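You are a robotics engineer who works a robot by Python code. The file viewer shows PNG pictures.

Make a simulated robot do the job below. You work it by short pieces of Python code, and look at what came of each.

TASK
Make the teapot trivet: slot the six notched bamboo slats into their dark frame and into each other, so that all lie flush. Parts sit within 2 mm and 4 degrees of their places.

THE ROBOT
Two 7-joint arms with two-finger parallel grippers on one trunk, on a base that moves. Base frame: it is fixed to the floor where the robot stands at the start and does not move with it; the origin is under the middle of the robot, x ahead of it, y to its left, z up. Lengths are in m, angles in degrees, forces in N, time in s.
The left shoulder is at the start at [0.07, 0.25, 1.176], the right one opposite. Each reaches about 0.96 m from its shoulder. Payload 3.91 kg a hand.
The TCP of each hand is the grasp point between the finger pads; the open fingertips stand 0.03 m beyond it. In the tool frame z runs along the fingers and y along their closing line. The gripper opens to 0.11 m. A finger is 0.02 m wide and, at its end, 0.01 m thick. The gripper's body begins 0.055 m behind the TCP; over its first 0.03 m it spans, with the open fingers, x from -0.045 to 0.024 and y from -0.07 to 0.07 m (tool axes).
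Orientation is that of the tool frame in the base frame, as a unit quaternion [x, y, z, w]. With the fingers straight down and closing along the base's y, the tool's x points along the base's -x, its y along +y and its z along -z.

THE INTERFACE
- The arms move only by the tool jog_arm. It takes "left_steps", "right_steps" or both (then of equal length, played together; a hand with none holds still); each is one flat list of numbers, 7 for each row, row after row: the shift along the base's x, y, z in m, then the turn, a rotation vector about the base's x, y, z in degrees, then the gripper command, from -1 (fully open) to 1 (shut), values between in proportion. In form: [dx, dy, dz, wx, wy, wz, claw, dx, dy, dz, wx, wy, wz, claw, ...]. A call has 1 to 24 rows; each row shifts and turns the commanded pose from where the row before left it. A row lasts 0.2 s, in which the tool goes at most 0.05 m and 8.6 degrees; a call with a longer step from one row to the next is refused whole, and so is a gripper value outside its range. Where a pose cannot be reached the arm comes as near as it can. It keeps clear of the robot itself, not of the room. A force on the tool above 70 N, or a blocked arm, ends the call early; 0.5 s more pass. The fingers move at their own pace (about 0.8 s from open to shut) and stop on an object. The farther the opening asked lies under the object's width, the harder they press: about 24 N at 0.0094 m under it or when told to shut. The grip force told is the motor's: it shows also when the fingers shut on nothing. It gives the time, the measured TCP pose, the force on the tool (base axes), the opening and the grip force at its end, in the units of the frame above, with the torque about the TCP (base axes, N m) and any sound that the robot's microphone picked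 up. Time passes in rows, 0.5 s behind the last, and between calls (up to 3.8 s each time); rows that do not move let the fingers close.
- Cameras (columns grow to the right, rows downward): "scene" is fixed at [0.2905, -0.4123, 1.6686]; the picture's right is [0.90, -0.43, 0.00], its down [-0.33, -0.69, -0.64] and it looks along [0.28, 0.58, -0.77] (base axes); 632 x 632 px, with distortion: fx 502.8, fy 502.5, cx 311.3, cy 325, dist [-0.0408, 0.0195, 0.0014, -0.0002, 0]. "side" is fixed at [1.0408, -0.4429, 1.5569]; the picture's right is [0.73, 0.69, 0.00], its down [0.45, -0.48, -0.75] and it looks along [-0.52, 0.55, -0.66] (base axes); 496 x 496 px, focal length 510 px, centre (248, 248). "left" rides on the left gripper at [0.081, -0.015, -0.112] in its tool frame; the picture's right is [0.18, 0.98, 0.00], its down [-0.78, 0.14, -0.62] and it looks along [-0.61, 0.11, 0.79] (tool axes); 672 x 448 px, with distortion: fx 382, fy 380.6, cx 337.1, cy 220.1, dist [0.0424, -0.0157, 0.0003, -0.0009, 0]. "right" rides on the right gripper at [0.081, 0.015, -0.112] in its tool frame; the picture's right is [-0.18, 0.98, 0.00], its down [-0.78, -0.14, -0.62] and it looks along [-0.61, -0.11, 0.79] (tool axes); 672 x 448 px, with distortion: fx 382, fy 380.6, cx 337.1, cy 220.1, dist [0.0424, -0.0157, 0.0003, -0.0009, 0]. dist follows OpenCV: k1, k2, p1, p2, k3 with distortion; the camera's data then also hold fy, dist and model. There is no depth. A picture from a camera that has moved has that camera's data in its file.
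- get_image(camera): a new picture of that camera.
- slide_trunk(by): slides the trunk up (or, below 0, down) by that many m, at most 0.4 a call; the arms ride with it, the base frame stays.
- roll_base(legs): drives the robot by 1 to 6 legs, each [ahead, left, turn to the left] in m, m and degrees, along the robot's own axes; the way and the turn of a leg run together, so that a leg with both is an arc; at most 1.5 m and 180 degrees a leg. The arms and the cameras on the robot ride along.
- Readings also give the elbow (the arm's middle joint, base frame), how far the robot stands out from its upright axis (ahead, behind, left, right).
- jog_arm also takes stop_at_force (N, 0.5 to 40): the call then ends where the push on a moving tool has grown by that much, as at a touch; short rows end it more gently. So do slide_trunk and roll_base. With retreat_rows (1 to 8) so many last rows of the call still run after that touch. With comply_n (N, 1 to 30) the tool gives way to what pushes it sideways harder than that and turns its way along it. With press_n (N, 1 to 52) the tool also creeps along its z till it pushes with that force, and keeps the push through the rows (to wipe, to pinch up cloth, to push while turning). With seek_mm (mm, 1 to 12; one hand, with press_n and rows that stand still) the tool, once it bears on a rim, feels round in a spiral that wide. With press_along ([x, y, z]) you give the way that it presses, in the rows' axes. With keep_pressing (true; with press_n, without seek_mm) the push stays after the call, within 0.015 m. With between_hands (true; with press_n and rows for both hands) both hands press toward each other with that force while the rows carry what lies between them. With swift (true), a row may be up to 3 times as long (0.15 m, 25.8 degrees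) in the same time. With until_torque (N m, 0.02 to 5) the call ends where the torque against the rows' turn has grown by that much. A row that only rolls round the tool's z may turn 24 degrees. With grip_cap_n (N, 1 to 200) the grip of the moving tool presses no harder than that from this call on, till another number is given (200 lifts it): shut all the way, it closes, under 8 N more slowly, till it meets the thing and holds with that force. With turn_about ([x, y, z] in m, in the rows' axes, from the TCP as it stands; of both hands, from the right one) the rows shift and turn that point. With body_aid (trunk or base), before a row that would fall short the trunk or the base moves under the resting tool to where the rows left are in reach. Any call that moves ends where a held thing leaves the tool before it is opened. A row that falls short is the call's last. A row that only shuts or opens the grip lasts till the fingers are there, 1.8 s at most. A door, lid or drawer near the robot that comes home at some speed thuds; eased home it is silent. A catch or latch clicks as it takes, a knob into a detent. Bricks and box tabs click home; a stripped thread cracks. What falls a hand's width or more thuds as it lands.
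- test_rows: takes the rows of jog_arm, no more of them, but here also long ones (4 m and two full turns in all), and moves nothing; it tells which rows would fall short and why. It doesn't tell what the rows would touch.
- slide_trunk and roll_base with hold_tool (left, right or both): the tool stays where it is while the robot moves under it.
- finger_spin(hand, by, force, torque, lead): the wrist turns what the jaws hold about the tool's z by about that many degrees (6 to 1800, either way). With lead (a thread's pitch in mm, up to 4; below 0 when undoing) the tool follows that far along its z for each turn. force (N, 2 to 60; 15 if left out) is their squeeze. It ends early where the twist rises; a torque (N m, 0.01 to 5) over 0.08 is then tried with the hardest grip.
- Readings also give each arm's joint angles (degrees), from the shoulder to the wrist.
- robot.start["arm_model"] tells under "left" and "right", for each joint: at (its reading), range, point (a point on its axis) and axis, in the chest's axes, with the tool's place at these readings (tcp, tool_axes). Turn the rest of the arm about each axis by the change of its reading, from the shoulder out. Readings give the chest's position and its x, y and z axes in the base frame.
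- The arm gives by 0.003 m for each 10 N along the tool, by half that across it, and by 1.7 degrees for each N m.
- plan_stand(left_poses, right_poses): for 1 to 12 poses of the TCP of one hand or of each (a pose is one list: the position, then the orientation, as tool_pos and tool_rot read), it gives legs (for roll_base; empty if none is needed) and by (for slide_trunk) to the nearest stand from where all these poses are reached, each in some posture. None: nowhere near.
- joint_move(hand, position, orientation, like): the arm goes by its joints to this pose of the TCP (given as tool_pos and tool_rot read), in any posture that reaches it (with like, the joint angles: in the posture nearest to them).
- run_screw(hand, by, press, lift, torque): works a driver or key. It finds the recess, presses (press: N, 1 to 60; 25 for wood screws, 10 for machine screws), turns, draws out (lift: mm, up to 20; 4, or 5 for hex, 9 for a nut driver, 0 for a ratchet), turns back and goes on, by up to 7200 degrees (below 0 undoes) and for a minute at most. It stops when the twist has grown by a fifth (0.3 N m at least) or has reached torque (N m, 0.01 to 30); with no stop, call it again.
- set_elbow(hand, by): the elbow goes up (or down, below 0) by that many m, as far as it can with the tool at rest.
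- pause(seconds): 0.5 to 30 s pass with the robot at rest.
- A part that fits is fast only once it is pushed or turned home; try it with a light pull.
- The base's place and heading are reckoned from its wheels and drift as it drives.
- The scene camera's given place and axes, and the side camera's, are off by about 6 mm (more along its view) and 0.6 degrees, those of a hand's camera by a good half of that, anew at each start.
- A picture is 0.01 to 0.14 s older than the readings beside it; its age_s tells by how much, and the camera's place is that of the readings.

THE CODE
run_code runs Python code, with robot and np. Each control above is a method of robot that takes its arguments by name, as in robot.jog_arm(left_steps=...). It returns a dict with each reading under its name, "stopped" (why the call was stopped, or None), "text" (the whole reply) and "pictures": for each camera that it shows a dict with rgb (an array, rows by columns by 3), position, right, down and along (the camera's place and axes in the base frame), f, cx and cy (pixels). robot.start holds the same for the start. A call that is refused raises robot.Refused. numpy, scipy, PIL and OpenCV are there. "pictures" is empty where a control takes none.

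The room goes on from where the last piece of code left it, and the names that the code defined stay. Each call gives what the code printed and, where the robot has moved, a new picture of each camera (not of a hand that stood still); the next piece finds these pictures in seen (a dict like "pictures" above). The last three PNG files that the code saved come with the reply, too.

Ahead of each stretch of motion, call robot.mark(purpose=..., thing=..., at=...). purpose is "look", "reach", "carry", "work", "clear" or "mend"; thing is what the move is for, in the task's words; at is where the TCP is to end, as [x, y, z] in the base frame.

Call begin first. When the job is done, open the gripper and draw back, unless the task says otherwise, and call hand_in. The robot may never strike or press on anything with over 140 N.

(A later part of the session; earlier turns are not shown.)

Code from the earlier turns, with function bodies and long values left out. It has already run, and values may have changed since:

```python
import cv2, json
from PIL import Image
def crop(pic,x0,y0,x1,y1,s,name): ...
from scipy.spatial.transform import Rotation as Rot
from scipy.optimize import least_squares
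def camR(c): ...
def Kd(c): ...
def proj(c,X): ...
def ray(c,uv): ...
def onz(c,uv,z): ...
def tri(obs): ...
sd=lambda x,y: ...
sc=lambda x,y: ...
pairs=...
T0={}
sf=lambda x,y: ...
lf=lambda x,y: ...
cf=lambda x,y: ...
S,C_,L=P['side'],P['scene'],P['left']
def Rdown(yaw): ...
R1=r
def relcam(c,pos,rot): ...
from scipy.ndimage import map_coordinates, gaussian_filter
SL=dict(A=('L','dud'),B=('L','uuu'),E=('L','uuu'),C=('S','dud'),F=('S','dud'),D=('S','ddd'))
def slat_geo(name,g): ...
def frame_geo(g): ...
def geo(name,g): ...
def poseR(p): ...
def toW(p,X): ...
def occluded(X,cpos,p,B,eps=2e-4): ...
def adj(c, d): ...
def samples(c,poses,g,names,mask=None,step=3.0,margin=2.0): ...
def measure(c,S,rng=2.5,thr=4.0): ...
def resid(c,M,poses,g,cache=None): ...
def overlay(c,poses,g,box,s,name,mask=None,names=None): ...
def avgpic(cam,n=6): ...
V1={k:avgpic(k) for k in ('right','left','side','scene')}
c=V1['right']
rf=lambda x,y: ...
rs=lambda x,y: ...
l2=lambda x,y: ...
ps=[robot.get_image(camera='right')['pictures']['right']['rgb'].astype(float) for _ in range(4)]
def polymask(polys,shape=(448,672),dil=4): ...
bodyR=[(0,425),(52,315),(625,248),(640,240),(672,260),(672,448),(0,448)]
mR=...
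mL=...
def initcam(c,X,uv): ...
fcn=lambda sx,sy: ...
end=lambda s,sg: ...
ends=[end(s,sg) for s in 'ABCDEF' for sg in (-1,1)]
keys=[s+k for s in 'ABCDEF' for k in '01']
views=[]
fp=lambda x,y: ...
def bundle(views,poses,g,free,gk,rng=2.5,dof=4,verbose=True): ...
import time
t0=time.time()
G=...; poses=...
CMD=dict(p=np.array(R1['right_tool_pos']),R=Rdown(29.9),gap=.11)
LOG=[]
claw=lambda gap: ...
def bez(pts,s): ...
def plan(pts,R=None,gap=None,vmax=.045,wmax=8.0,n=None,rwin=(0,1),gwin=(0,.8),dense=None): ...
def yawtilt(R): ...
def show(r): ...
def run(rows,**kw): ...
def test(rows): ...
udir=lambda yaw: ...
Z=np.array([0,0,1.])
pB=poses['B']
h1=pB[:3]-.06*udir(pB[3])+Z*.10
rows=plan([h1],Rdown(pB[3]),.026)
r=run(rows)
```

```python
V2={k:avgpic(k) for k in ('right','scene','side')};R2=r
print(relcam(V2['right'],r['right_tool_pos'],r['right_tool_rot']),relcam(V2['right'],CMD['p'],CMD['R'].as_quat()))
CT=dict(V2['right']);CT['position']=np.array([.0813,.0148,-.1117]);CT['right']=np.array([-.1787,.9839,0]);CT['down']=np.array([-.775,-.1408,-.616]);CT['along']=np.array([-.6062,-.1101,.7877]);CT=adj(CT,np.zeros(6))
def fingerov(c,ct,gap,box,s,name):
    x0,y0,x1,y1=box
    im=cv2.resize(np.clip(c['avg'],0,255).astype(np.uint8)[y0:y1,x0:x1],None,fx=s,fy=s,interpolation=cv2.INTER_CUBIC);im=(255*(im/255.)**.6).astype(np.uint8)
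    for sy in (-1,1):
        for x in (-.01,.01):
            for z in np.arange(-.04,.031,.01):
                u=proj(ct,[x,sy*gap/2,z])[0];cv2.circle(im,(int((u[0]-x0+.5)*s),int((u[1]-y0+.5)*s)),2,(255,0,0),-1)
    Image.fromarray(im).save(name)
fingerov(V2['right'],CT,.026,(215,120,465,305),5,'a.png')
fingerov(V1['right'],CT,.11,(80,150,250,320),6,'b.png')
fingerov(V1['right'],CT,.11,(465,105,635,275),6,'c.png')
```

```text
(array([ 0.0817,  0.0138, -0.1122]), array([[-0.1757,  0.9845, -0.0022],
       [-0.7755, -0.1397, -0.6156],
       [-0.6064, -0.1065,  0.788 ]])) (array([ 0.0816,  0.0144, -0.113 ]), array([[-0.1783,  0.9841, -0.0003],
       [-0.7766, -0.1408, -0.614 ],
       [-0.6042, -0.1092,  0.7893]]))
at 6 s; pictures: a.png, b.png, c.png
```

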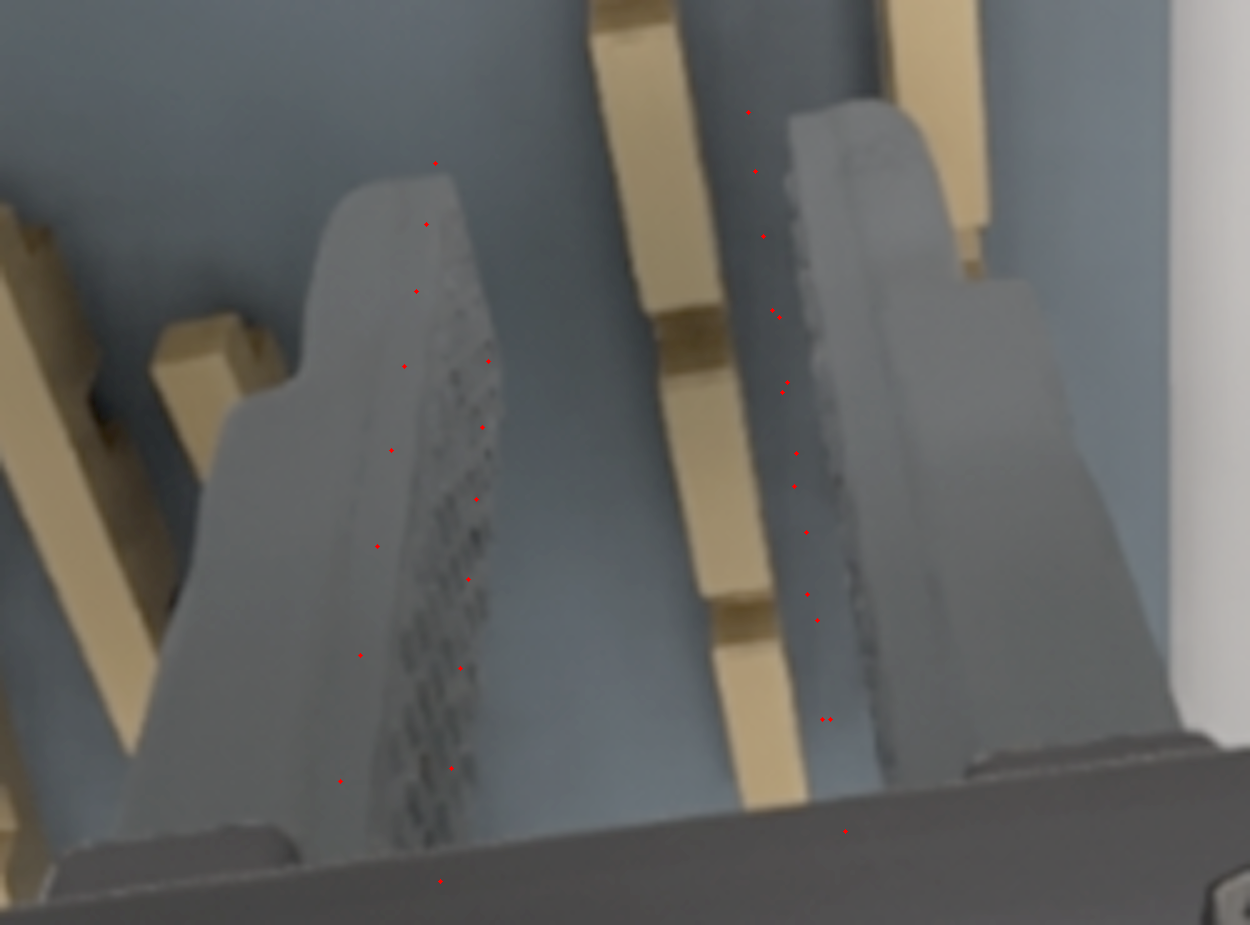

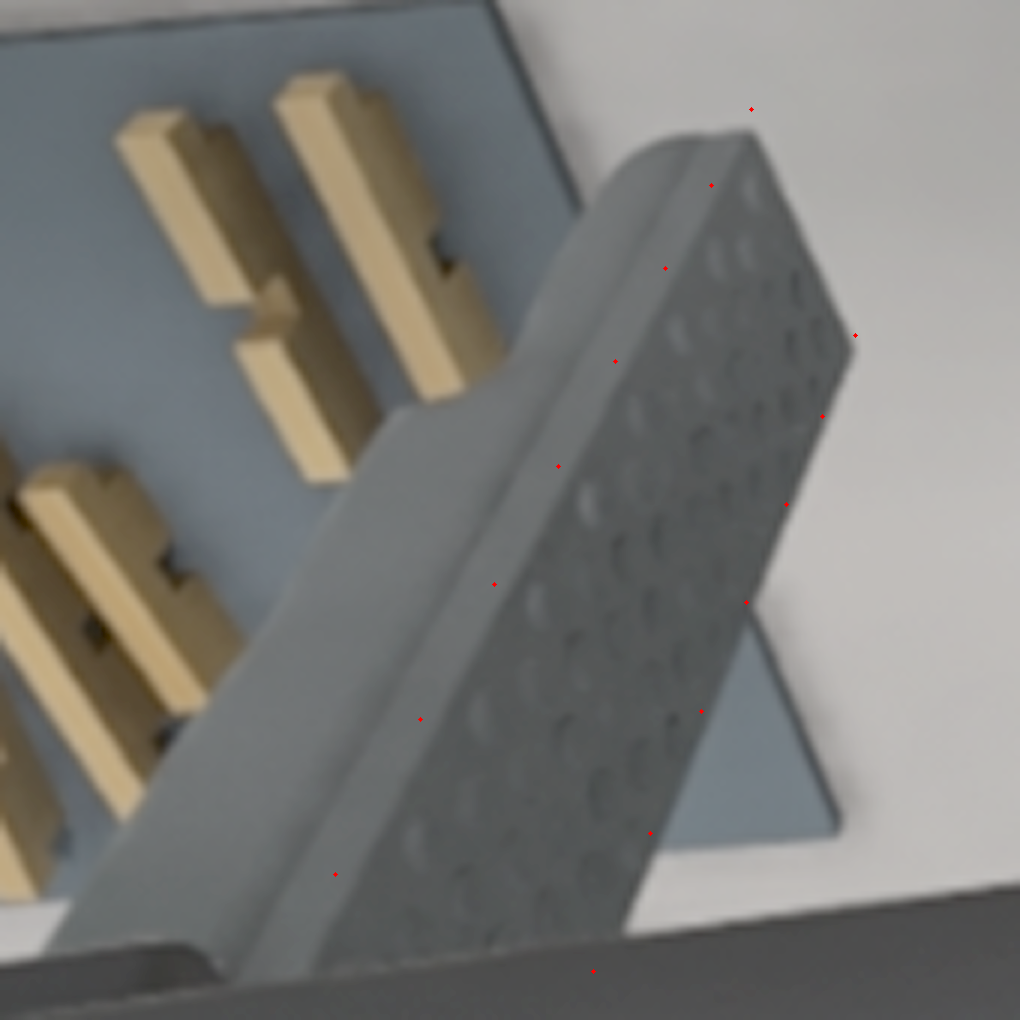

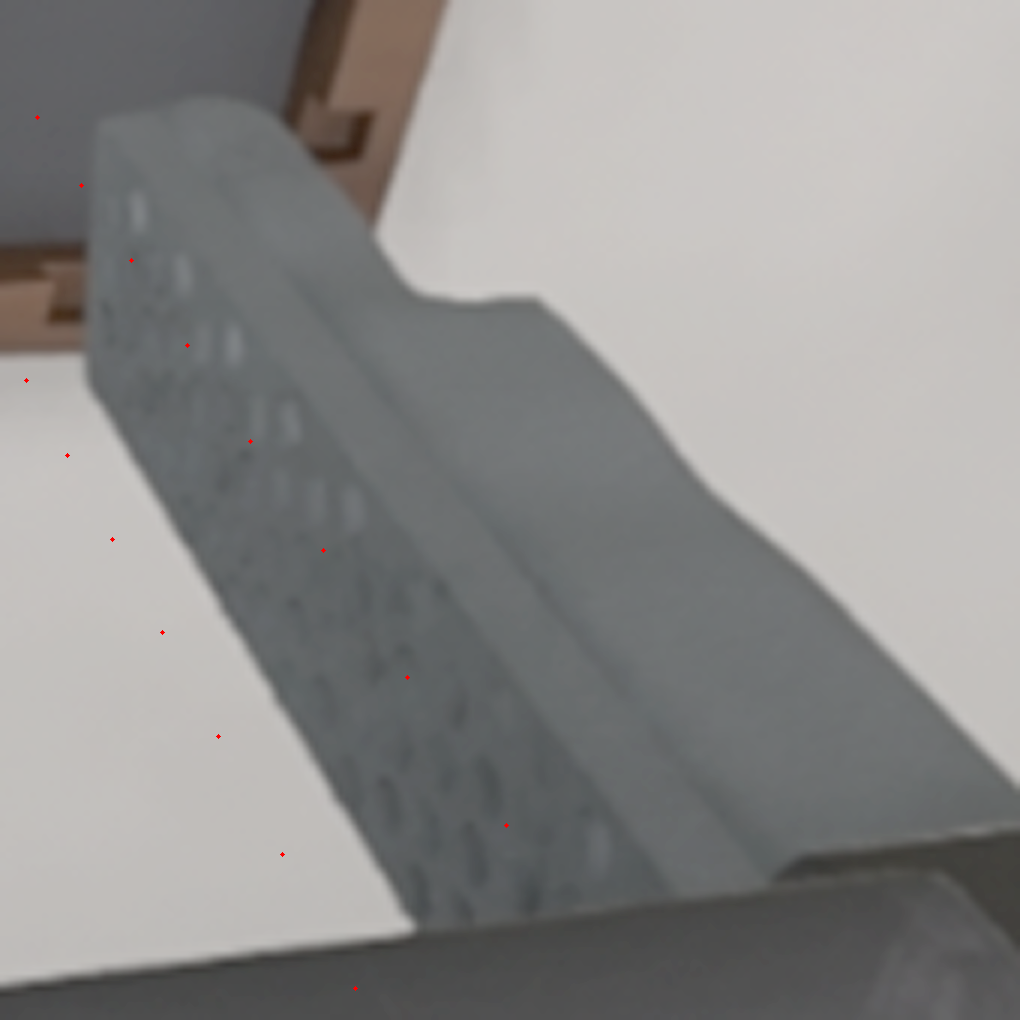

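```python
fa=lambda x,y:np.array([215+(x+.5)/5-.5,120+(y+.5)/5-.5]);fb=lambda x,y:np.array([80+(x+.5)/6-.5,150+(y+.5)/6-.5]);fc_=lambda x,y:np.array([465+(x+.5)/6-.5,105+(y+.5)/6-.5])
FO=[((1,-1,.0259),fa(451,173)),((-1,-1,.0259),fa(503,367)),((1,1,.0259),fa(789,117)),((1,-1,.11),fb(752,130)),((-1,-1,.11),fb(856,348)),((1,1,.11),fc_(100,122)),((-1,1,.11),fc_(87,378))]
FL=[((-1,-1,.11),fb(622,932)),((1,-1,.11),fb(305,972)),((-1,1,.11),fc_(415,930)),((1,1,.11),fc_(680,892)),((1,-1,.0259),fa(366,850))]
def fingres(ct,e,wx):
    o=[proj(ct,[sx*wx,sy*(g/2+e),.03])[0]-uv for (sx,sy,g),uv in FO]
    for (sx,sy,g),uv in FL:
        a,b=proj(ct,[[sx*wx,sy*(g/2+e),-.025],[sx*wx,sy*(g/2+e),-.04]]);d=(b-a)/np.linalg.norm(b-a);o.append([(d[0]*(uv-a)[1]-d[1]*(uv-a)[0])*.7])
    return np.concatenate(o)
s=least_squares(lambda x:np.r_[fingres(adj(CT,x[:6]),x[6],.01+x[7])/.5,x[:3]/.003,x[3:6]/.005,x[6]/.0003,x[7]/.0003],np.zeros(8),x_scale=1e-3)
print(s.x,s.fun.round(1));dCT=s.x[:6].copy();CT1=adj(CT,dCT)
def gripmask(gap,ct=None,dil=4):
    ct=ct or CT1;polys=[[(0,425),(20,405),(75,320),(625,248),(672,310),(672,448),(0,448)]]
    for sy in (-1,1):
        for (z0,z1,th,xw) in ((0.002,.03,.0105,.0102),(-.06,.005,.017,.0105),(-.07,-.047,.02,.016)):
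            q=proj(ct,[[x,sy*(gap/2+y),z] for x in (-xw,xw) for y in (0,th) for z in (z0,z1)])
            polys.append(cv2.convexHull(q.astype(np.float32)).reshape(-1,2).round())
    return polymask(polys,dil=dil)
def truecam(c,ct=None):
    # tool pose implied by the picture's camera data, then corrected mounting
    ct=ct or CT1;c0=adj(c,np.zeros(6));Rt=camR(c0).T@camR(CT);pt=c0['position']-Rt@CT['position']
    return camat(c,pt,Rt,ct),pt,Rot.from_matrix(Rt)
def camat(c,pt,Rt,ct=None):
    ct=ct or CT1;o=dict(c);o['position']=pt+Rt@ct['position'];o['right'],o['down'],o['along']=camR(ct)@Rt.T;return o
def fitcam(c,poses,g,names,mask,d=None,rngs=(8,5,2.5,1.5),sp=.003,sr=.006):
    d=np.zeros(6) if d is None else d.copy();cache={}
    for rg in rngs:
        cc=adj(c,d);M=measure(cc,samples(cc,poses,g,names,mask),rg)
        d=least_squares(lambda x:np.r_[resid(adj(c,x),M,poses,g,cache),.4*x[:3]/sp,.4*x[3:]/sr],d,loss='cauchy',f_scale=rg/4,x_scale=1e-3).x
    rr=resid(adj(c,d),M,poses,g);print('fitcam',d,len(rr),np.median(np.abs(rr)).round(3));return d
m26=gripmask(.026)
c2,pt,Rt=truecam(V2['right']);print(pt,yawtilt(Rt))
c1,pt,Rt=truecam(V1['right']);print(pt,yawtilt(Rt))
views[2]=dict(c=c1,mask=mR,names=list(poses),d=fitcam(c1,poses,G,list(poses),mR,rngs=(4,2.5,1.5)),sp=.001,sr=.003)
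views.append(dict(c=c2,mask=m26,names=list('ABCDEF'),d=fitcam(c2,poses,G,list('ABCDEF'),m26),sp=.001,sr=.003))
views.append(dict(c=V2['scene'],mask=None,names=['fr'],d=views[1]['d'].copy(),sp=.05,sr=.05))
for rg in (1.5,1.2):
    poses,G=bundle(views,poses,G,list(poses),[k for k in G if k!='py'],rg)
print({k:round(float(v)*1e3,2) for k,v in G.items()})
for n,p in poses.items():print(n,p)
for v in views:print(v['d'])
overlay(adj(views[5]['c'],views[5]['d']),poses,G,(0,0,450,310),3,'a.png',m26)
crop(np.clip(V2['right']['avg']*1.5,0,255).astype(np.uint8),10,50,230,290,5,'b.png')
```

```text
[-0.0018 -0.0034  0.0038 -0.0069  0.0031  0.0002  0.0006 -0.0004] [ 0.3  0.3 -0.1  0.7 -1.1  0.3  0.6 -1.2 -0.1  0.2  0.7 -0.9  0.1  0.3  0.   0.1  0.7 -0.9 -0.1 -0.6 -1.1  1.3 -1.4  0.6  0.   2.  -1.3]
[0.7342 0.0024 0.9751] [25.5842  0.0415  0.1449]
[0.4481 0.2005 1.1764] [29.91    0.0191  0.1784]
fitcam [-0.001   0.0024  0.004  -0.0009 -0.0033  0.0039] 892 0.103
fitcam [ 0.0004  0.0008  0.005   0.0074 -0.0026  0.0029] 936 0.27
n 3976 med 0.1141951723855873
n 3959 med 0.11408547170563804
{'a': 68.93, 'b': 89.12, 'w': 16.62, 'pw': 11.1, 'pl': 9.6, 'pd': 8.34, 'px': 39.96, 'py': 50.0, 'fh': 17.78, 'hL': 97.19, 'hS': 77.53, 't': 10.27, 'h': 21.4, 'tl': 9.29, 'th': 10.35, 'nw': 11.07, 'nd': 11.19}
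fr [ 0.4735  0.3345  0.8701 21.3699  0.      0.    ]
A [ 0.7684  0.0568  0.87   25.1211  0.      0.    ]
B [ 0.7881  0.0273  0.8699 25.4938  0.      0.    ]
C [ 0.877  -0.0003  0.8699 27.6862  0.      0.    ]
D [ 0.8697 -0.0363  0.8699 23.8178  0.      0.    ]
E [ 0.8665 -0.0726  0.8698 16.1034  0.      0.    ]
F [ 0.8319 -0.1262  0.8698 25.4719  0.      0.    ]
[-0.0019 -0.0059  0.001   0.0029 -0.0036 -0.0075]
[ 0.0029  0.0086 -0.0054 -0.0022 -0.0046 -0.0131]
[-0.0003  0.0005 -0.0001  0.0006 -0.0019  0.0027]
[-0.0007 -0.0047 -0.0067  0.0033 -0.004  -0.005 ]
[-0.0014 -0.001  -0.0037 -0.0036  0.004   0.0003]
[ 0.0005 -0.0003  0.0008  0.0078  0.0006  0.0002]
[ 0.0084  0.007  -0.0031 -0.0025  0.0007 -0.0111]
at 6 s; pictures: a.png, b.png
```

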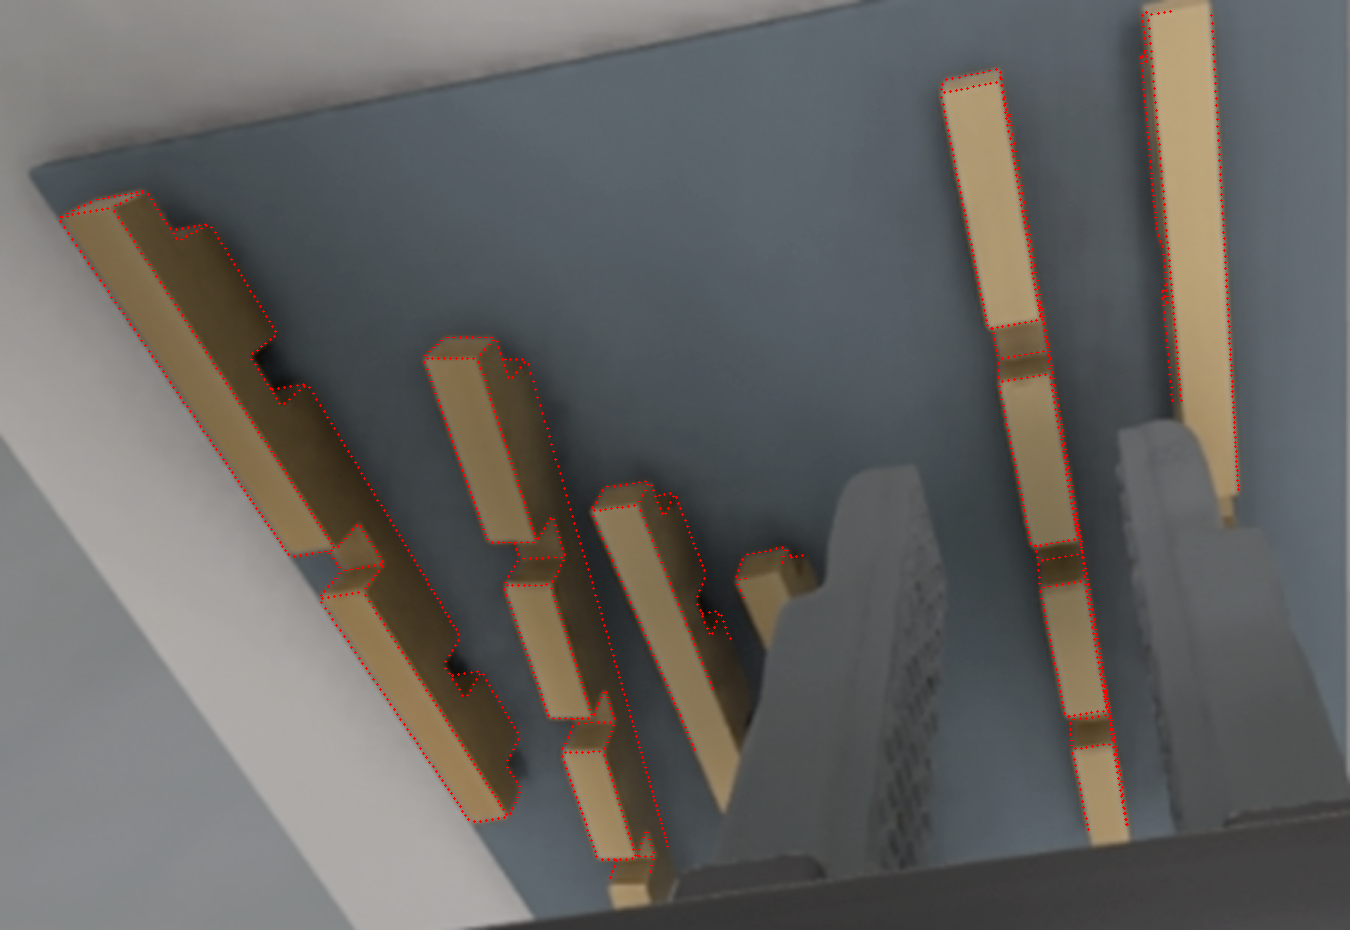

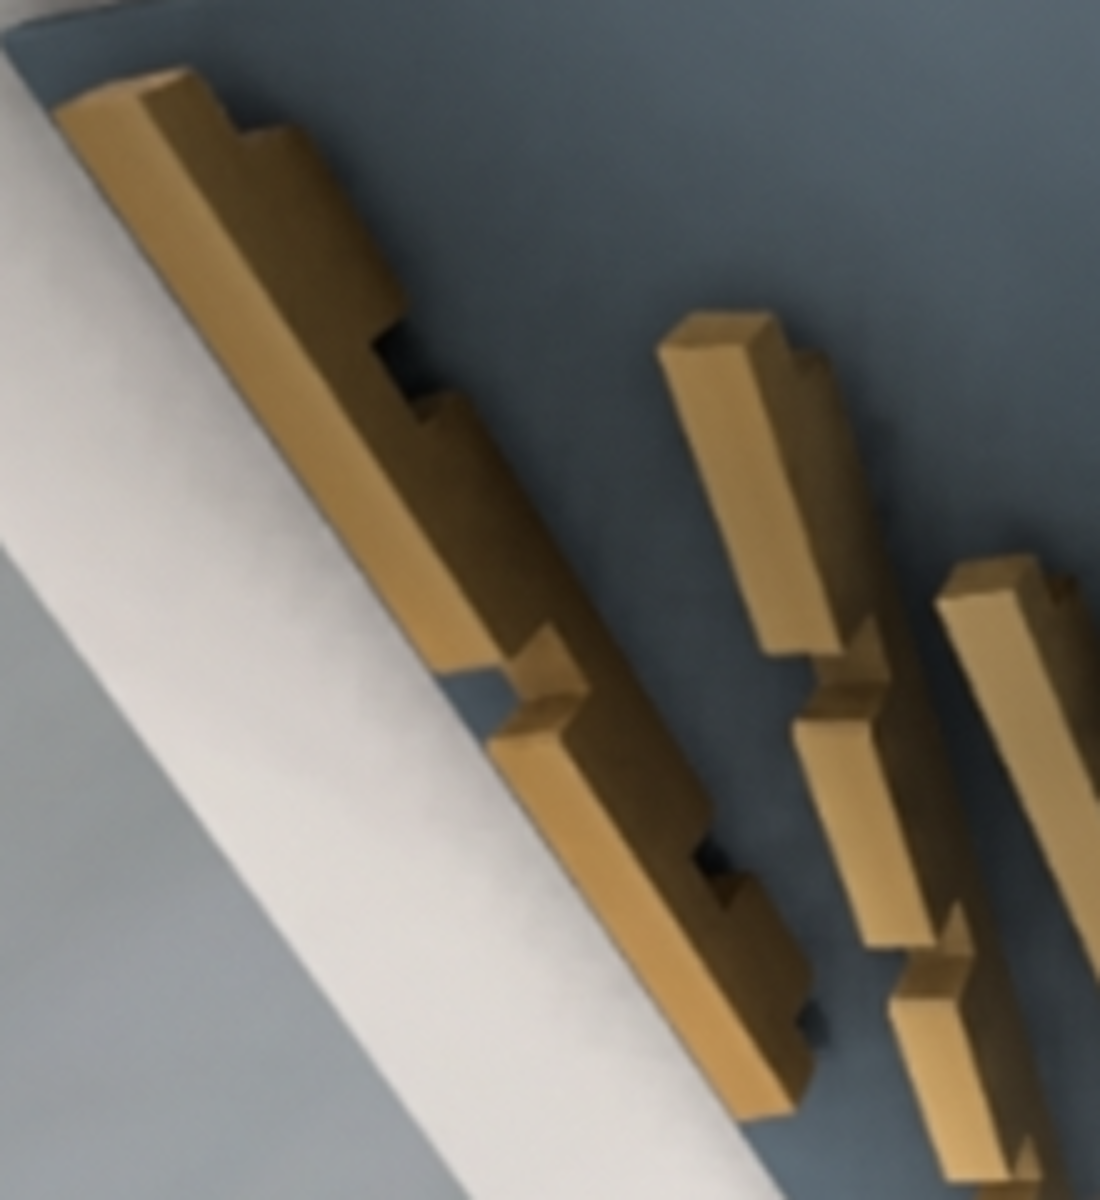

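```python
pB=poses['B'];gp=pB[:3]+Z*.015+np.array([.0003,0,-.0005])
rows=plan([gp+Z*.06,gp+Z*.05,gp],Rdown(pB[3]),.026,vmax=.025);print(len(rows))
r=run(rows)
V3={'right':avgpic('right')};R3=r
c3,pt,Rt=truecam(V3['right']);print(pt,yawtilt(Rt))
d3=fitcam(c3,poses,G,list('ABCDEF'),m26)
overlay(adj(c3,d3),poses,G,(0,0,672,330),2,'a.png',m26)
def intool(c,p,ct=None):
    # pose of an object in the (upright) tool frame: x along the slat heading, y left, z up
    ct=ct or CT1;Rt=camR(c).T@camR(ct);pt=c['position']-Rt@ct['position'];Ru=Rt@np.diag([-1,1,-1.])
    return np.r_[Ru.T@(p[:3]-pt),Rot.from_matrix(Ru.T@poseR(p)).as_euler('ZXY',degrees=True)]
print(intool(adj(c3,d3),poses['B']))
```

```text
8
stop None | t 8.0 | pos [0.7875, 0.0283, 0.8844] cmd [0.7884 0.0273 0.8844] | ypr [25.41 -0.09  0.14] | F [0.0, 0.1, -0.4] T [0.0, -0.03, -0.01] | gap 0.0259 0.1 | elbow [0.5609, -0.2599, 1.1431] | q [79.5, 63.1, -90.0, 88.2, -94.6, 80.4, -150.1] | chest [0.0347, 0.1267, 1.1759] {}
[0.788  0.0281 0.8851] [25.4659 -0.0854  0.1348]
fitcam [-0.0011  0.0016  0.0003  0.0038  0.0013  0.0015] 1148 0.241
[-0.     -0.0033 -0.0155 -0.0573 -0.145  -0.1063]
at 8 s; pictures: scene, right, side, a.png
```

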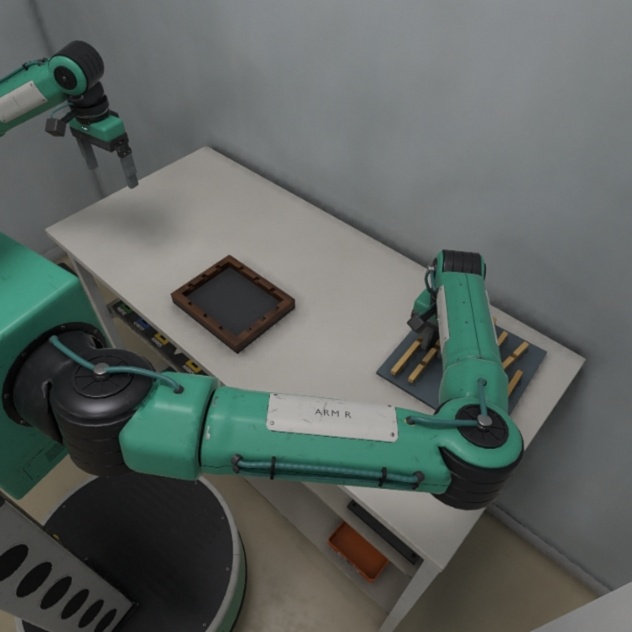

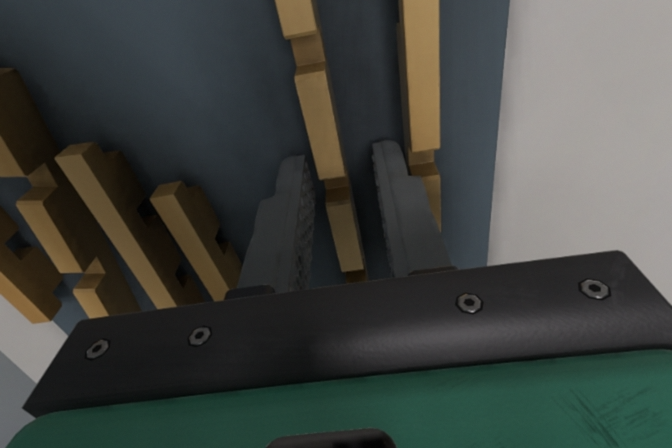

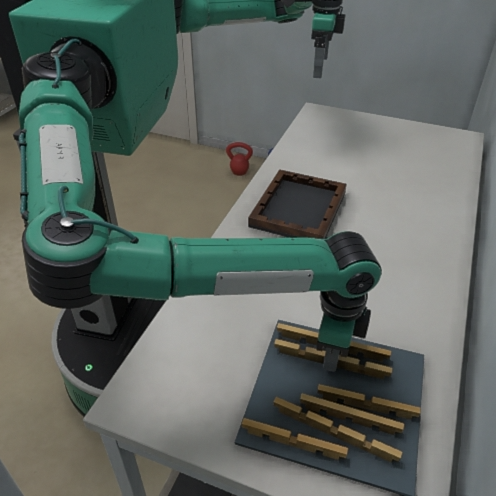

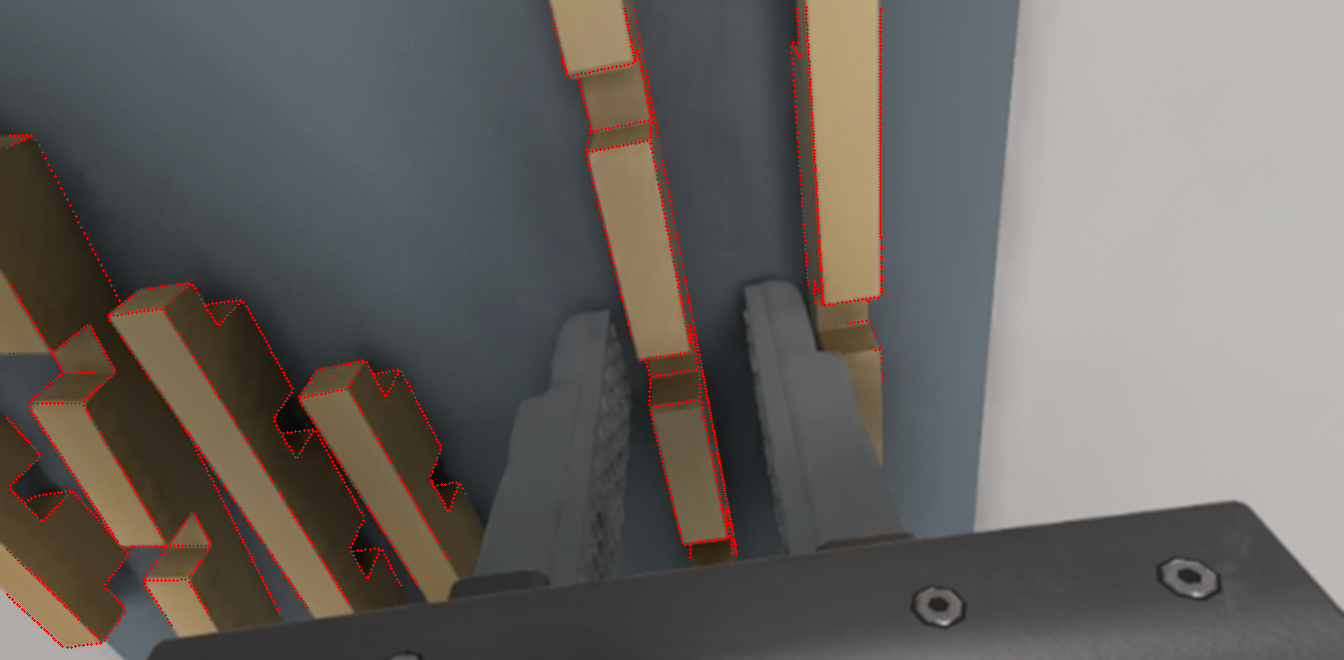

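```python
views.append(dict(c=c3,mask=m26,names=list('ABCDEF'),d=d3,sp=.001,sr=.003))
for rg in (1.5,1.2):
    poses,G=bundle(views,poses,G,list(poses),[k for k in G if k!='py'],rg)
print({k:round(float(v)*1e3,2) for k,v in G.items()})
for n,p in poses.items():print(n,p)
HE=[]
for v,raw,rr in ((views[2],V1['right'],R1),(views[5],V2['right'],R2),(views[7],V3['right'],R3)):
    _,pt,Rt=truecam(raw);print(v['d'])
    HE.append(dict(c=adj(v['c'],v['d']),pt=(pt+np.array(rr['right_tool_pos']))/2,Rt=Rot.concatenate([Rt,Rot.from_quat(rr['right_tool_rot'])]).mean()))
def handeye(HE,verbose=True):
    o0=np.array([.65,.15,.87])
    def f(x):
        ct=adj(CT,x[:6]);Rw=Rot.from_rotvec(x[11:14]);o=[fingres(ct,x[6],.01+x[7])/.7,x[:3]/.003,x[3:6]/.005,[x[6]/.0004,x[7]/.0004,x[14]/.01],x[11:13]/.002]
        for h in HE:
            c=camat(h['c'],h['pt'],h['Rt'].as_matrix(),ct)
            o.append((Rw.apply(h['c']['position']-o0)*(1+x[14])+o0+x[8:11]-c['position'])/.0007)
            o.append((Rw*Rot.from_matrix(camR(h['c']).T@camR(c))).as_rotvec()/.0015)
        return np.concatenate(o)
    s=least_squares(f,np.zeros(15),x_scale=1e-3)
    if verbose: print(s.x,'\n',s.fun[:30].round(1),'\n',s.fun[30:].reshape(-1,6).round(1))
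    return s.x
xh=handeye(HE)
print(intool(HE[2]['c'],poses['B'],adj(CT,xh[:6])),intool(HE[2]['c'],poses['B']))
```

```text
n 5126 med 0.11798082622493139
n 5091 med 0.11677267463548693
{'a': 68.99, 'b': 89.13, 'w': 16.63, 'pw': 11.12, 'pl': 9.6, 'pd': 8.34, 'px': 39.98, 'py': 50.0, 'fh': 17.8, 'hL': 97.42, 'hS': 77.56, 't': 10.11, 'h': 21.5, 'tl': 9.31, 'th': 10.37, 'nw': 11.25, 'nd': 11.18}
fr [ 0.474   0.3338  0.8691 21.3643  0.      0.    ]
A [ 0.7691  0.0558  0.8694 25.1258  0.      0.    ]
B [ 0.7889  0.0262  0.8696 25.4681  0.      0.    ]
C [ 0.8777 -0.0015  0.8698 27.7577  0.      0.    ]
D [ 0.8703 -0.0376  0.87   23.8345  0.      0.    ]
E [ 0.8673 -0.0738  0.87   16.1109  0.      0.    ]
F [ 0.8325 -0.1275  0.8699 25.4631  0.      0.    ]
[-0.0005  0.0006 -0.0006 -0.0013 -0.003   0.0021]
[ 0.0009 -0.001   0.0009  0.006   0.0001 -0.0003]
[-0.0003  0.0007  0.0005  0.0018  0.0027  0.0006]
[-0.0018 -0.0038  0.0035 -0.0092  0.0041 -0.0016  0.0006 -0.0004 -0.0004 -0.0004 -0.0001 -0.0003  0.0018  0.0004 -0.0006] 
 [ 0.1  0.2 -0.3  0.5 -0.7  0.2  0.3 -0.9 -0.3  0.1  0.2 -0.5 -0.3  0.3  0.   0.3  0.6 -0.2  0.4 -0.6 -1.3  1.2 -1.8  0.8 -0.3  1.6 -1.  -0.1 -0.2
  0.9] 
 [[-0.5  0.9 -1.4 -2.3 -1.8  0.5]
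 [ 1.1 -2.   0.9  3.3  0.4 -0.1]
 [-0.6  1.1  0.4 -0.2  1.7 -0.2]]
[ 0.0001 -0.0033 -0.0157  0.0721  0.0599 -0.1767] [ 0.0002 -0.0033 -0.0159 -0.0315 -0.0714 -0.2293]
at 8 s; pictures: none, as the robot has not moved
```

```python
CT1=adj(CT,(xh[:6]+dCT)/2)
dv=-.0032*udir(25.5+90)
rows=[np.r_[dv*.6,0,0,0,claw(.023)],np.r_[dv*.4,0,0,0,claw(.018)],[0,0,0,0,0,0,1]]
r=run(rows)
V4={'right':avgpic('right')};R4=r
c4,pt,Rt=truecam(V4['right']);print(pt,yawtilt(Rt))
m10=gripmask(.009,dil=3)
d4=fitcam(c4,poses,G,list('ACDEF'),m10)
def fitobj(c,poses,g,n,mask,rngs=(5,2.5,1.5),sig=(.003,.003,.003,2,1,2),p0=None):
    ps=dict(poses);p0=ps[n].copy() if p0 is None else p0;cache={}
    for rg in rngs:
        M=measure(c,samples(c,ps,g,[n],mask,step=2),rg)
        s=least_squares(lambda x:np.r_[resid(c,M,{n:x},g,cache),.4*(x-p0)/np.array(sig)],ps[n],loss='cauchy',f_scale=rg/4,x_scale=[1e-3]*3+[.5]*3);ps[n]=s.x
    rr=resid(c,M,ps,g);print('fit',n,ps[n],len(rr),np.median(np.abs(rr)).round(3));return ps[n]
poses0={k:v.copy() for k,v in poses.items()}
poses['B']=fitobj(adj(c4,d4),poses,G,'B',m10,sig=(.003,.003,.0001,2,.1,.1))
print(intool(adj(c4,d4),poses['B']))
overlay(adj(c4,d4),poses,G,(200,0,480,300),4,'a.png',m10)
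```

```text
stop None | t 9.2 | pos [0.7886, 0.024, 0.8855] cmd [0.7898 0.0244 0.8844] | ypr [25.41  0.05  0.22] | F [0.1, 0.0, 0.5] T [-0.02, -0.07, -0.02] | gap 0.0095 23.7 | elbow [0.5595, -0.2645, 1.1384] | q [79.5, 63.5, -89.9, 88.0, -94.4, 80.5, -150.7] | chest [0.0345, 0.1266, 1.176] {}
[0.7875 0.0241 0.8847] [25.3455  0.0426  0.2504]
fitcam [ 0.0012 -0.0002  0.0012  0.0016 -0.      0.002 ] 975 0.098
fit B [ 0.7896  0.0242  0.8696 25.625   0.7235 -1.28  ] 261 0.09
[ 0.0009 -0.0004 -0.0164  0.1658  0.5971 -1.4888]
at 9 s; pictures: scene, right, side, a.png
```

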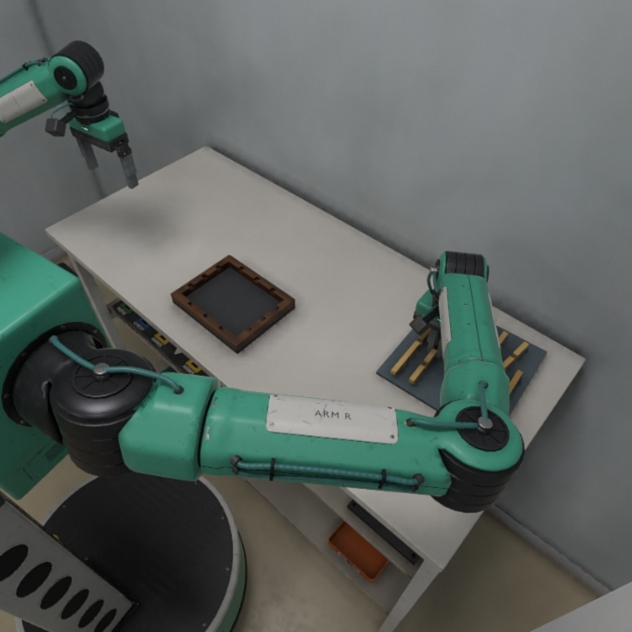

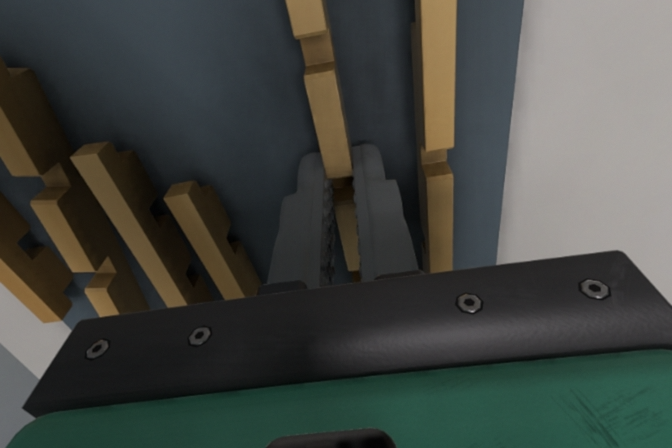

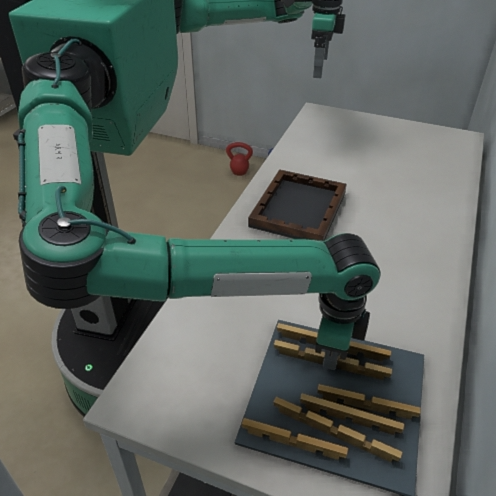

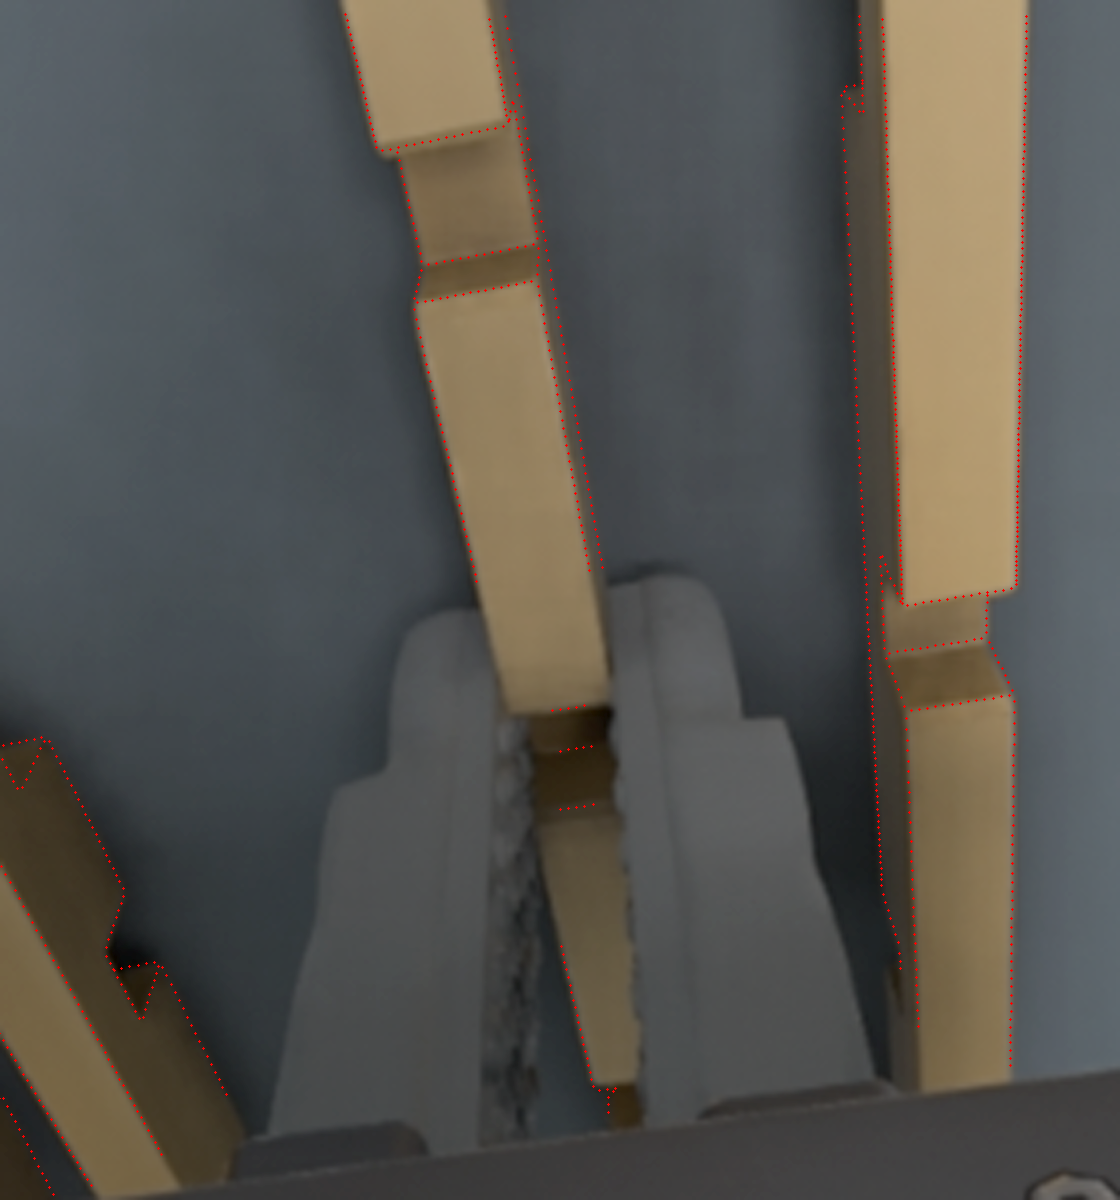

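```python
def fitobj2(cs,poses,g,n,rngs=(4,2.5,1.5),sig=(.003,.003,.003,2,1,2),p0=None,verbose=True):
    ps=dict(poses);p0=ps[n].copy() if p0 is None else p0;cache={}
    for rg in rngs:
        Ms=[measure(c,samples(c,ps,g,[n],m,step=2),rg if c['rgb'].shape[1]==672 else max(1.2,rg/2)) for c,m in cs]
        s=least_squares(lambda x:np.r_[np.concatenate([resid(c,M,{n:x},g,cache) for (c,m),M in zip(cs,Ms)]),.4*(x-p0)/np.array(sig)],ps[n],loss='soft_l1',f_scale=rg/6,x_scale=[1e-3]*3+[.5]*3);ps[n]=s.x
    if verbose: print('fit',n,ps[n],[(len(q),float(np.median(np.abs(q)).round(3))) for q in [resid(c,M,ps,g) for (c,m),M in zip(cs,Ms)] if len(q)])
    return ps[n]
V5={k:avgpic(k) for k in ('right','side','scene')}
c5,pt,Rt=truecam(V5['right']);print(pt,yawtilt(Rt))
d5=fitcam(c5,poses,G,list('ACDEF'),m10)
dSide=views[0]['d'].copy();dScene=views[1]['d'].copy()
cS=adj(V5['side'],dSide)
mS=polymask([[(318,330),(345,330),(345,376),(318,376)]],(496,496),1)
for p in (poses['B'],np.r_[poses['B'][:4],0,0]):
    ps=dict(poses);ps['B']=p
    a=fitobj2([(cS,mS)],ps,G,'B')
    b=fitobj2([(adj(c5,d5),m10)],ps,G,'B')
    cc=fitobj2([(adj(c5,d5),m10),(cS,mS)],ps,G,'B')
ps['B']=cc
print(intool(adj(c5,d5),cc))
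overlay(cS,ps,G,(265,310,405,390),8,'a.png',mS)
overlay(adj(c5,d5),ps,G,(200,0,480,300),4,'b.png',m10)
```

```text
[0.7875 0.0241 0.8847] [25.3455  0.0426  0.2504]
fitcam [ 0.0012 -0.0002  0.0012  0.0016 -0.      0.002 ] 979 0.101
fit B [ 0.7901  0.023   0.8714 24.8262  1.6335 -1.0265] [(115, 0.1)]
fit B [ 0.7894  0.0242  0.8702 25.6001 -2.8198 -1.9923] [(252, 0.138)]
fit B [ 0.7892  0.0241  0.87   25.4583 -2.7519 -0.2962] [(262, 0.235), (115, 0.26)]
fit B [ 0.7901  0.0231  0.8713 25.3082  1.6141 -0.3761] [(114, 0.101)]
fit B [ 0.7899  0.0243  0.8687 25.5026 -2.687  -0.6159] [(254, 0.158)]
fit B [ 0.7896  0.0243  0.8696 25.4646 -2.7278 -0.0718] [(265, 0.198), (113, 0.296)]
[ 0.0009 -0.0004 -0.0164 -0.0071 -2.8546 -0.282 ]
at 9 s; pictures: a.png, b.png
```

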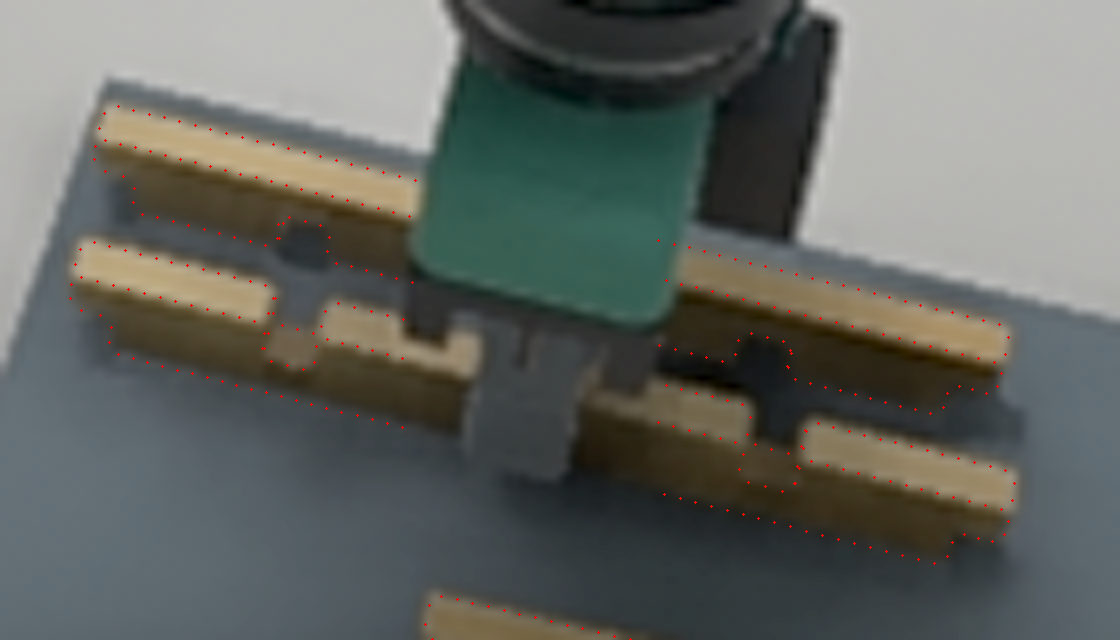

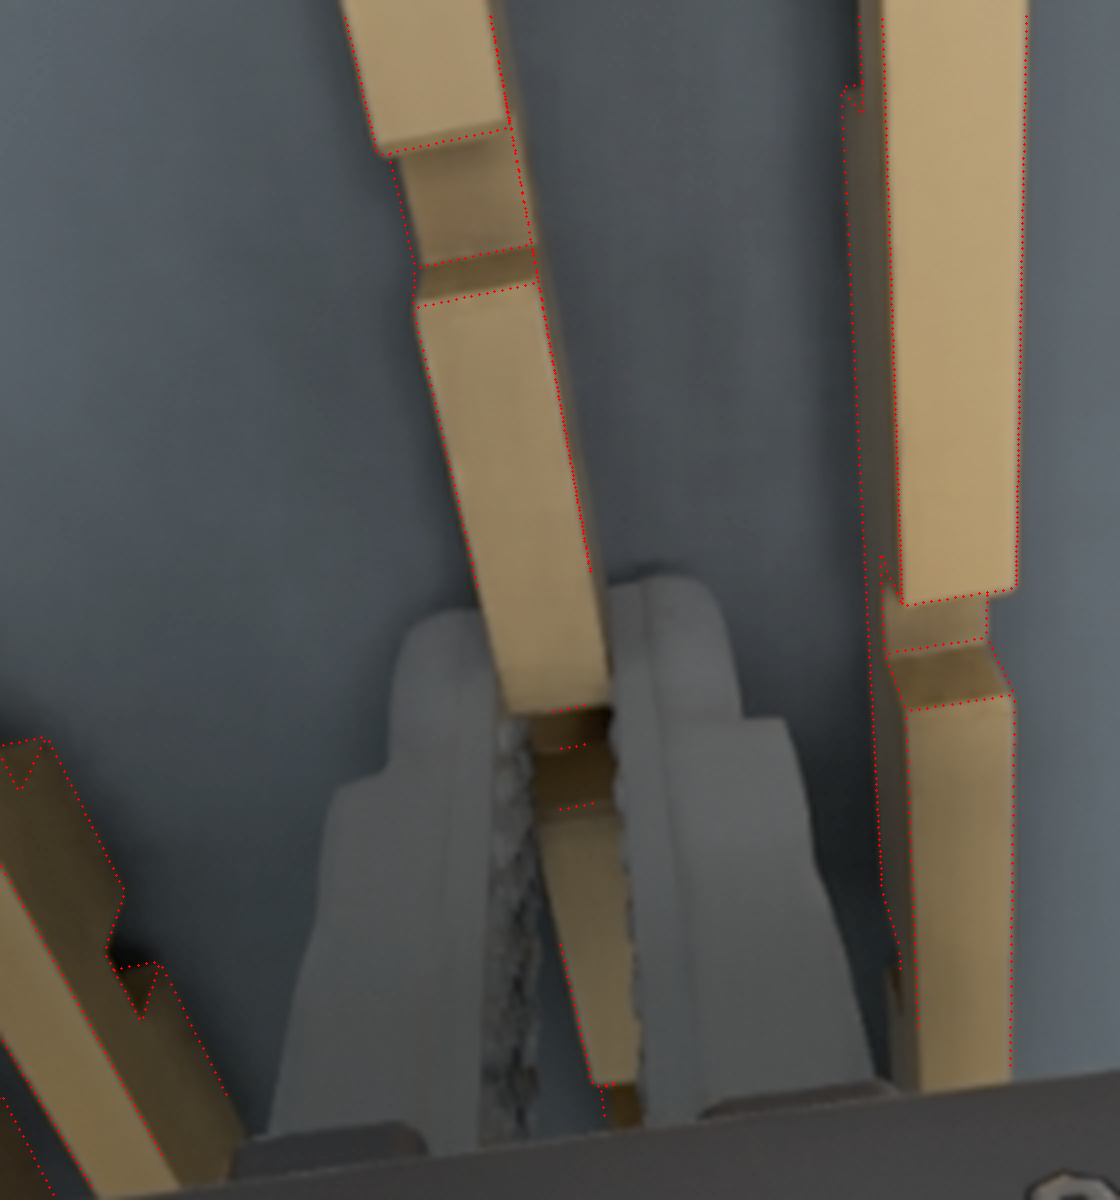

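```python
from scipy.spatial import cKDTree
_samples=samples
def usamples(c,poses,g,names,mask=None,step=2.0,margin=2.0,near=2.2):
    S=_samples(c,poses,g,names,mask,step,margin)
    A=_samples(c,poses,g,list(poses),None,1.0,.5)
    if not S: return S
    uv=np.concatenate([q['uv'] for q in A.values()]);tg=np.concatenate([q['tg'] for q in A.values()]);tr=cKDTree(uv);out={}
    for n,q in S.items():
        keep=np.ones(len(q['uv']),bool)
        for i,js in enumerate(tr.query_ball_point(q['uv'],near+.5)):
            if not js: continue
            d=uv[js]-q['uv'][i];t=q['tg'][i];dn=np.abs(d[:,0]*t[1]-d[:,1]*t[0])
            keep[i]=not np.any((np.abs(tg[js]@t)>.8)&(dn>.35)&(dn<near))
        if keep.any(): out[n]={k:v[keep] for k,v in q.items()}
    return out
def fitobj3(cs,poses,g,n,free=(0,1,3),rngs=(4,2,1.2),sig=(.003,.003,.001,2,1,1),verbose=True):
    ps=dict(poses);p0=ps[n].copy();cache={};free=list(free);sig=np.array(sig)
    def full(x):
        p=p0.copy();p[free]=x;return p
    for rg in rngs:
        Ms=[measure(c,usamples(c,ps,g,[n],m),rg if c['rgb'].shape[1]==672 else max(1.0,rg/2)) for c,m in cs]
        s=least_squares(lambda x:np.r_[np.concatenate([resid(c,M,{n:full(x)},g,cache) for (c,m),M in zip(cs,Ms)]),.4*(x-p0[free])/sig[free]],ps[n][free],loss='soft_l1',f_scale=rg/5,x_scale=sig[free]);ps[n]=full(s.x)
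    if verbose: print('fit',n,ps[n],[(len(q),float(np.median(np.abs(q)).round(3))) for q in [resid(c,M,ps,g) for (c,m),M in zip(cs,Ms)] if len(q)])
    return ps[n]
cc5=adj(c5,d5)
ps=dict(poses);ps['B']=np.r_[.7896,.0242,poses0['B'][2],25.5,0,0]
b=fitobj3([(cc5,m10)],ps,G,'B',rngs=(2,1.2));ps['B']=b
b2=fitobj3([(cc5,m10)],ps,G,'B',free=range(6),rngs=(1.2,1.2))
print(intool(cc5,b),intool(cc5,b2))
poses['B']=b
HELD=intool(cc5,b)
crop(np.clip(V5['right']['avg']*1.5,0,255).astype(np.uint8),285,15,355,85,14,'a.png')
crop(np.clip(V5['right']['avg']*1.8,0,255).astype(np.uint8),0,130,130,290,7,'b.png')
fr=poses['fr']
SLOT=dict(B=(-.04,0,90),E=(.04,0,90),A=(0,0,90),C=(0,.05,0),F=(0,-.05,0),D=(0,0,0))
def slotpose(n,fr):
    x,y,a=SLOT[n];return np.r_[toW(fr,np.array([x,y,0])),fr[3]+a,0,0]
tp=slotpose('B',fr);hv=tp[:3]+Z*(.016+.022+.05)-udir(tp[3])*.03
rows=plan([CMD['p']+Z*.13,CMD['p']+Z*.13,hv+Z*.04-udir(tp[3])*.05,hv],Rdown(tp[3]),rwin=(.12,1));print(len(rows));print(rows[:5]);test(rows)
```

```text
fit B [ 0.7896  0.0243  0.8696 25.4501  0.      0.    ] [(233, 0.175)]
fit B [ 0.7899  0.0243  0.8688 25.4652  0.8049 -0.0617] [(239, 0.105)]
[ 0.0009 -0.0004 -0.0164 -0.0116 -0.1268 -0.21  ] [ 0.0012 -0.0005 -0.0172  0.0065  0.6781 -0.2717]
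15
[[-0.      0.      0.0082  0.      0.      0.      1.    ]
 [-0.0004  0.0003  0.0247  0.      0.      0.      1.    ]
 [-0.0069  0.0047  0.04    0.      0.      2.2304  1.    ]
 [-0.0246  0.017   0.0269  0.      0.      7.7444  1.    ]
 [-0.0325  0.0228  0.0104  0.      0.      7.7444  1.    ]]
every row is in reach
at 9 s; pictures: scene, side, a.png, b.png
```

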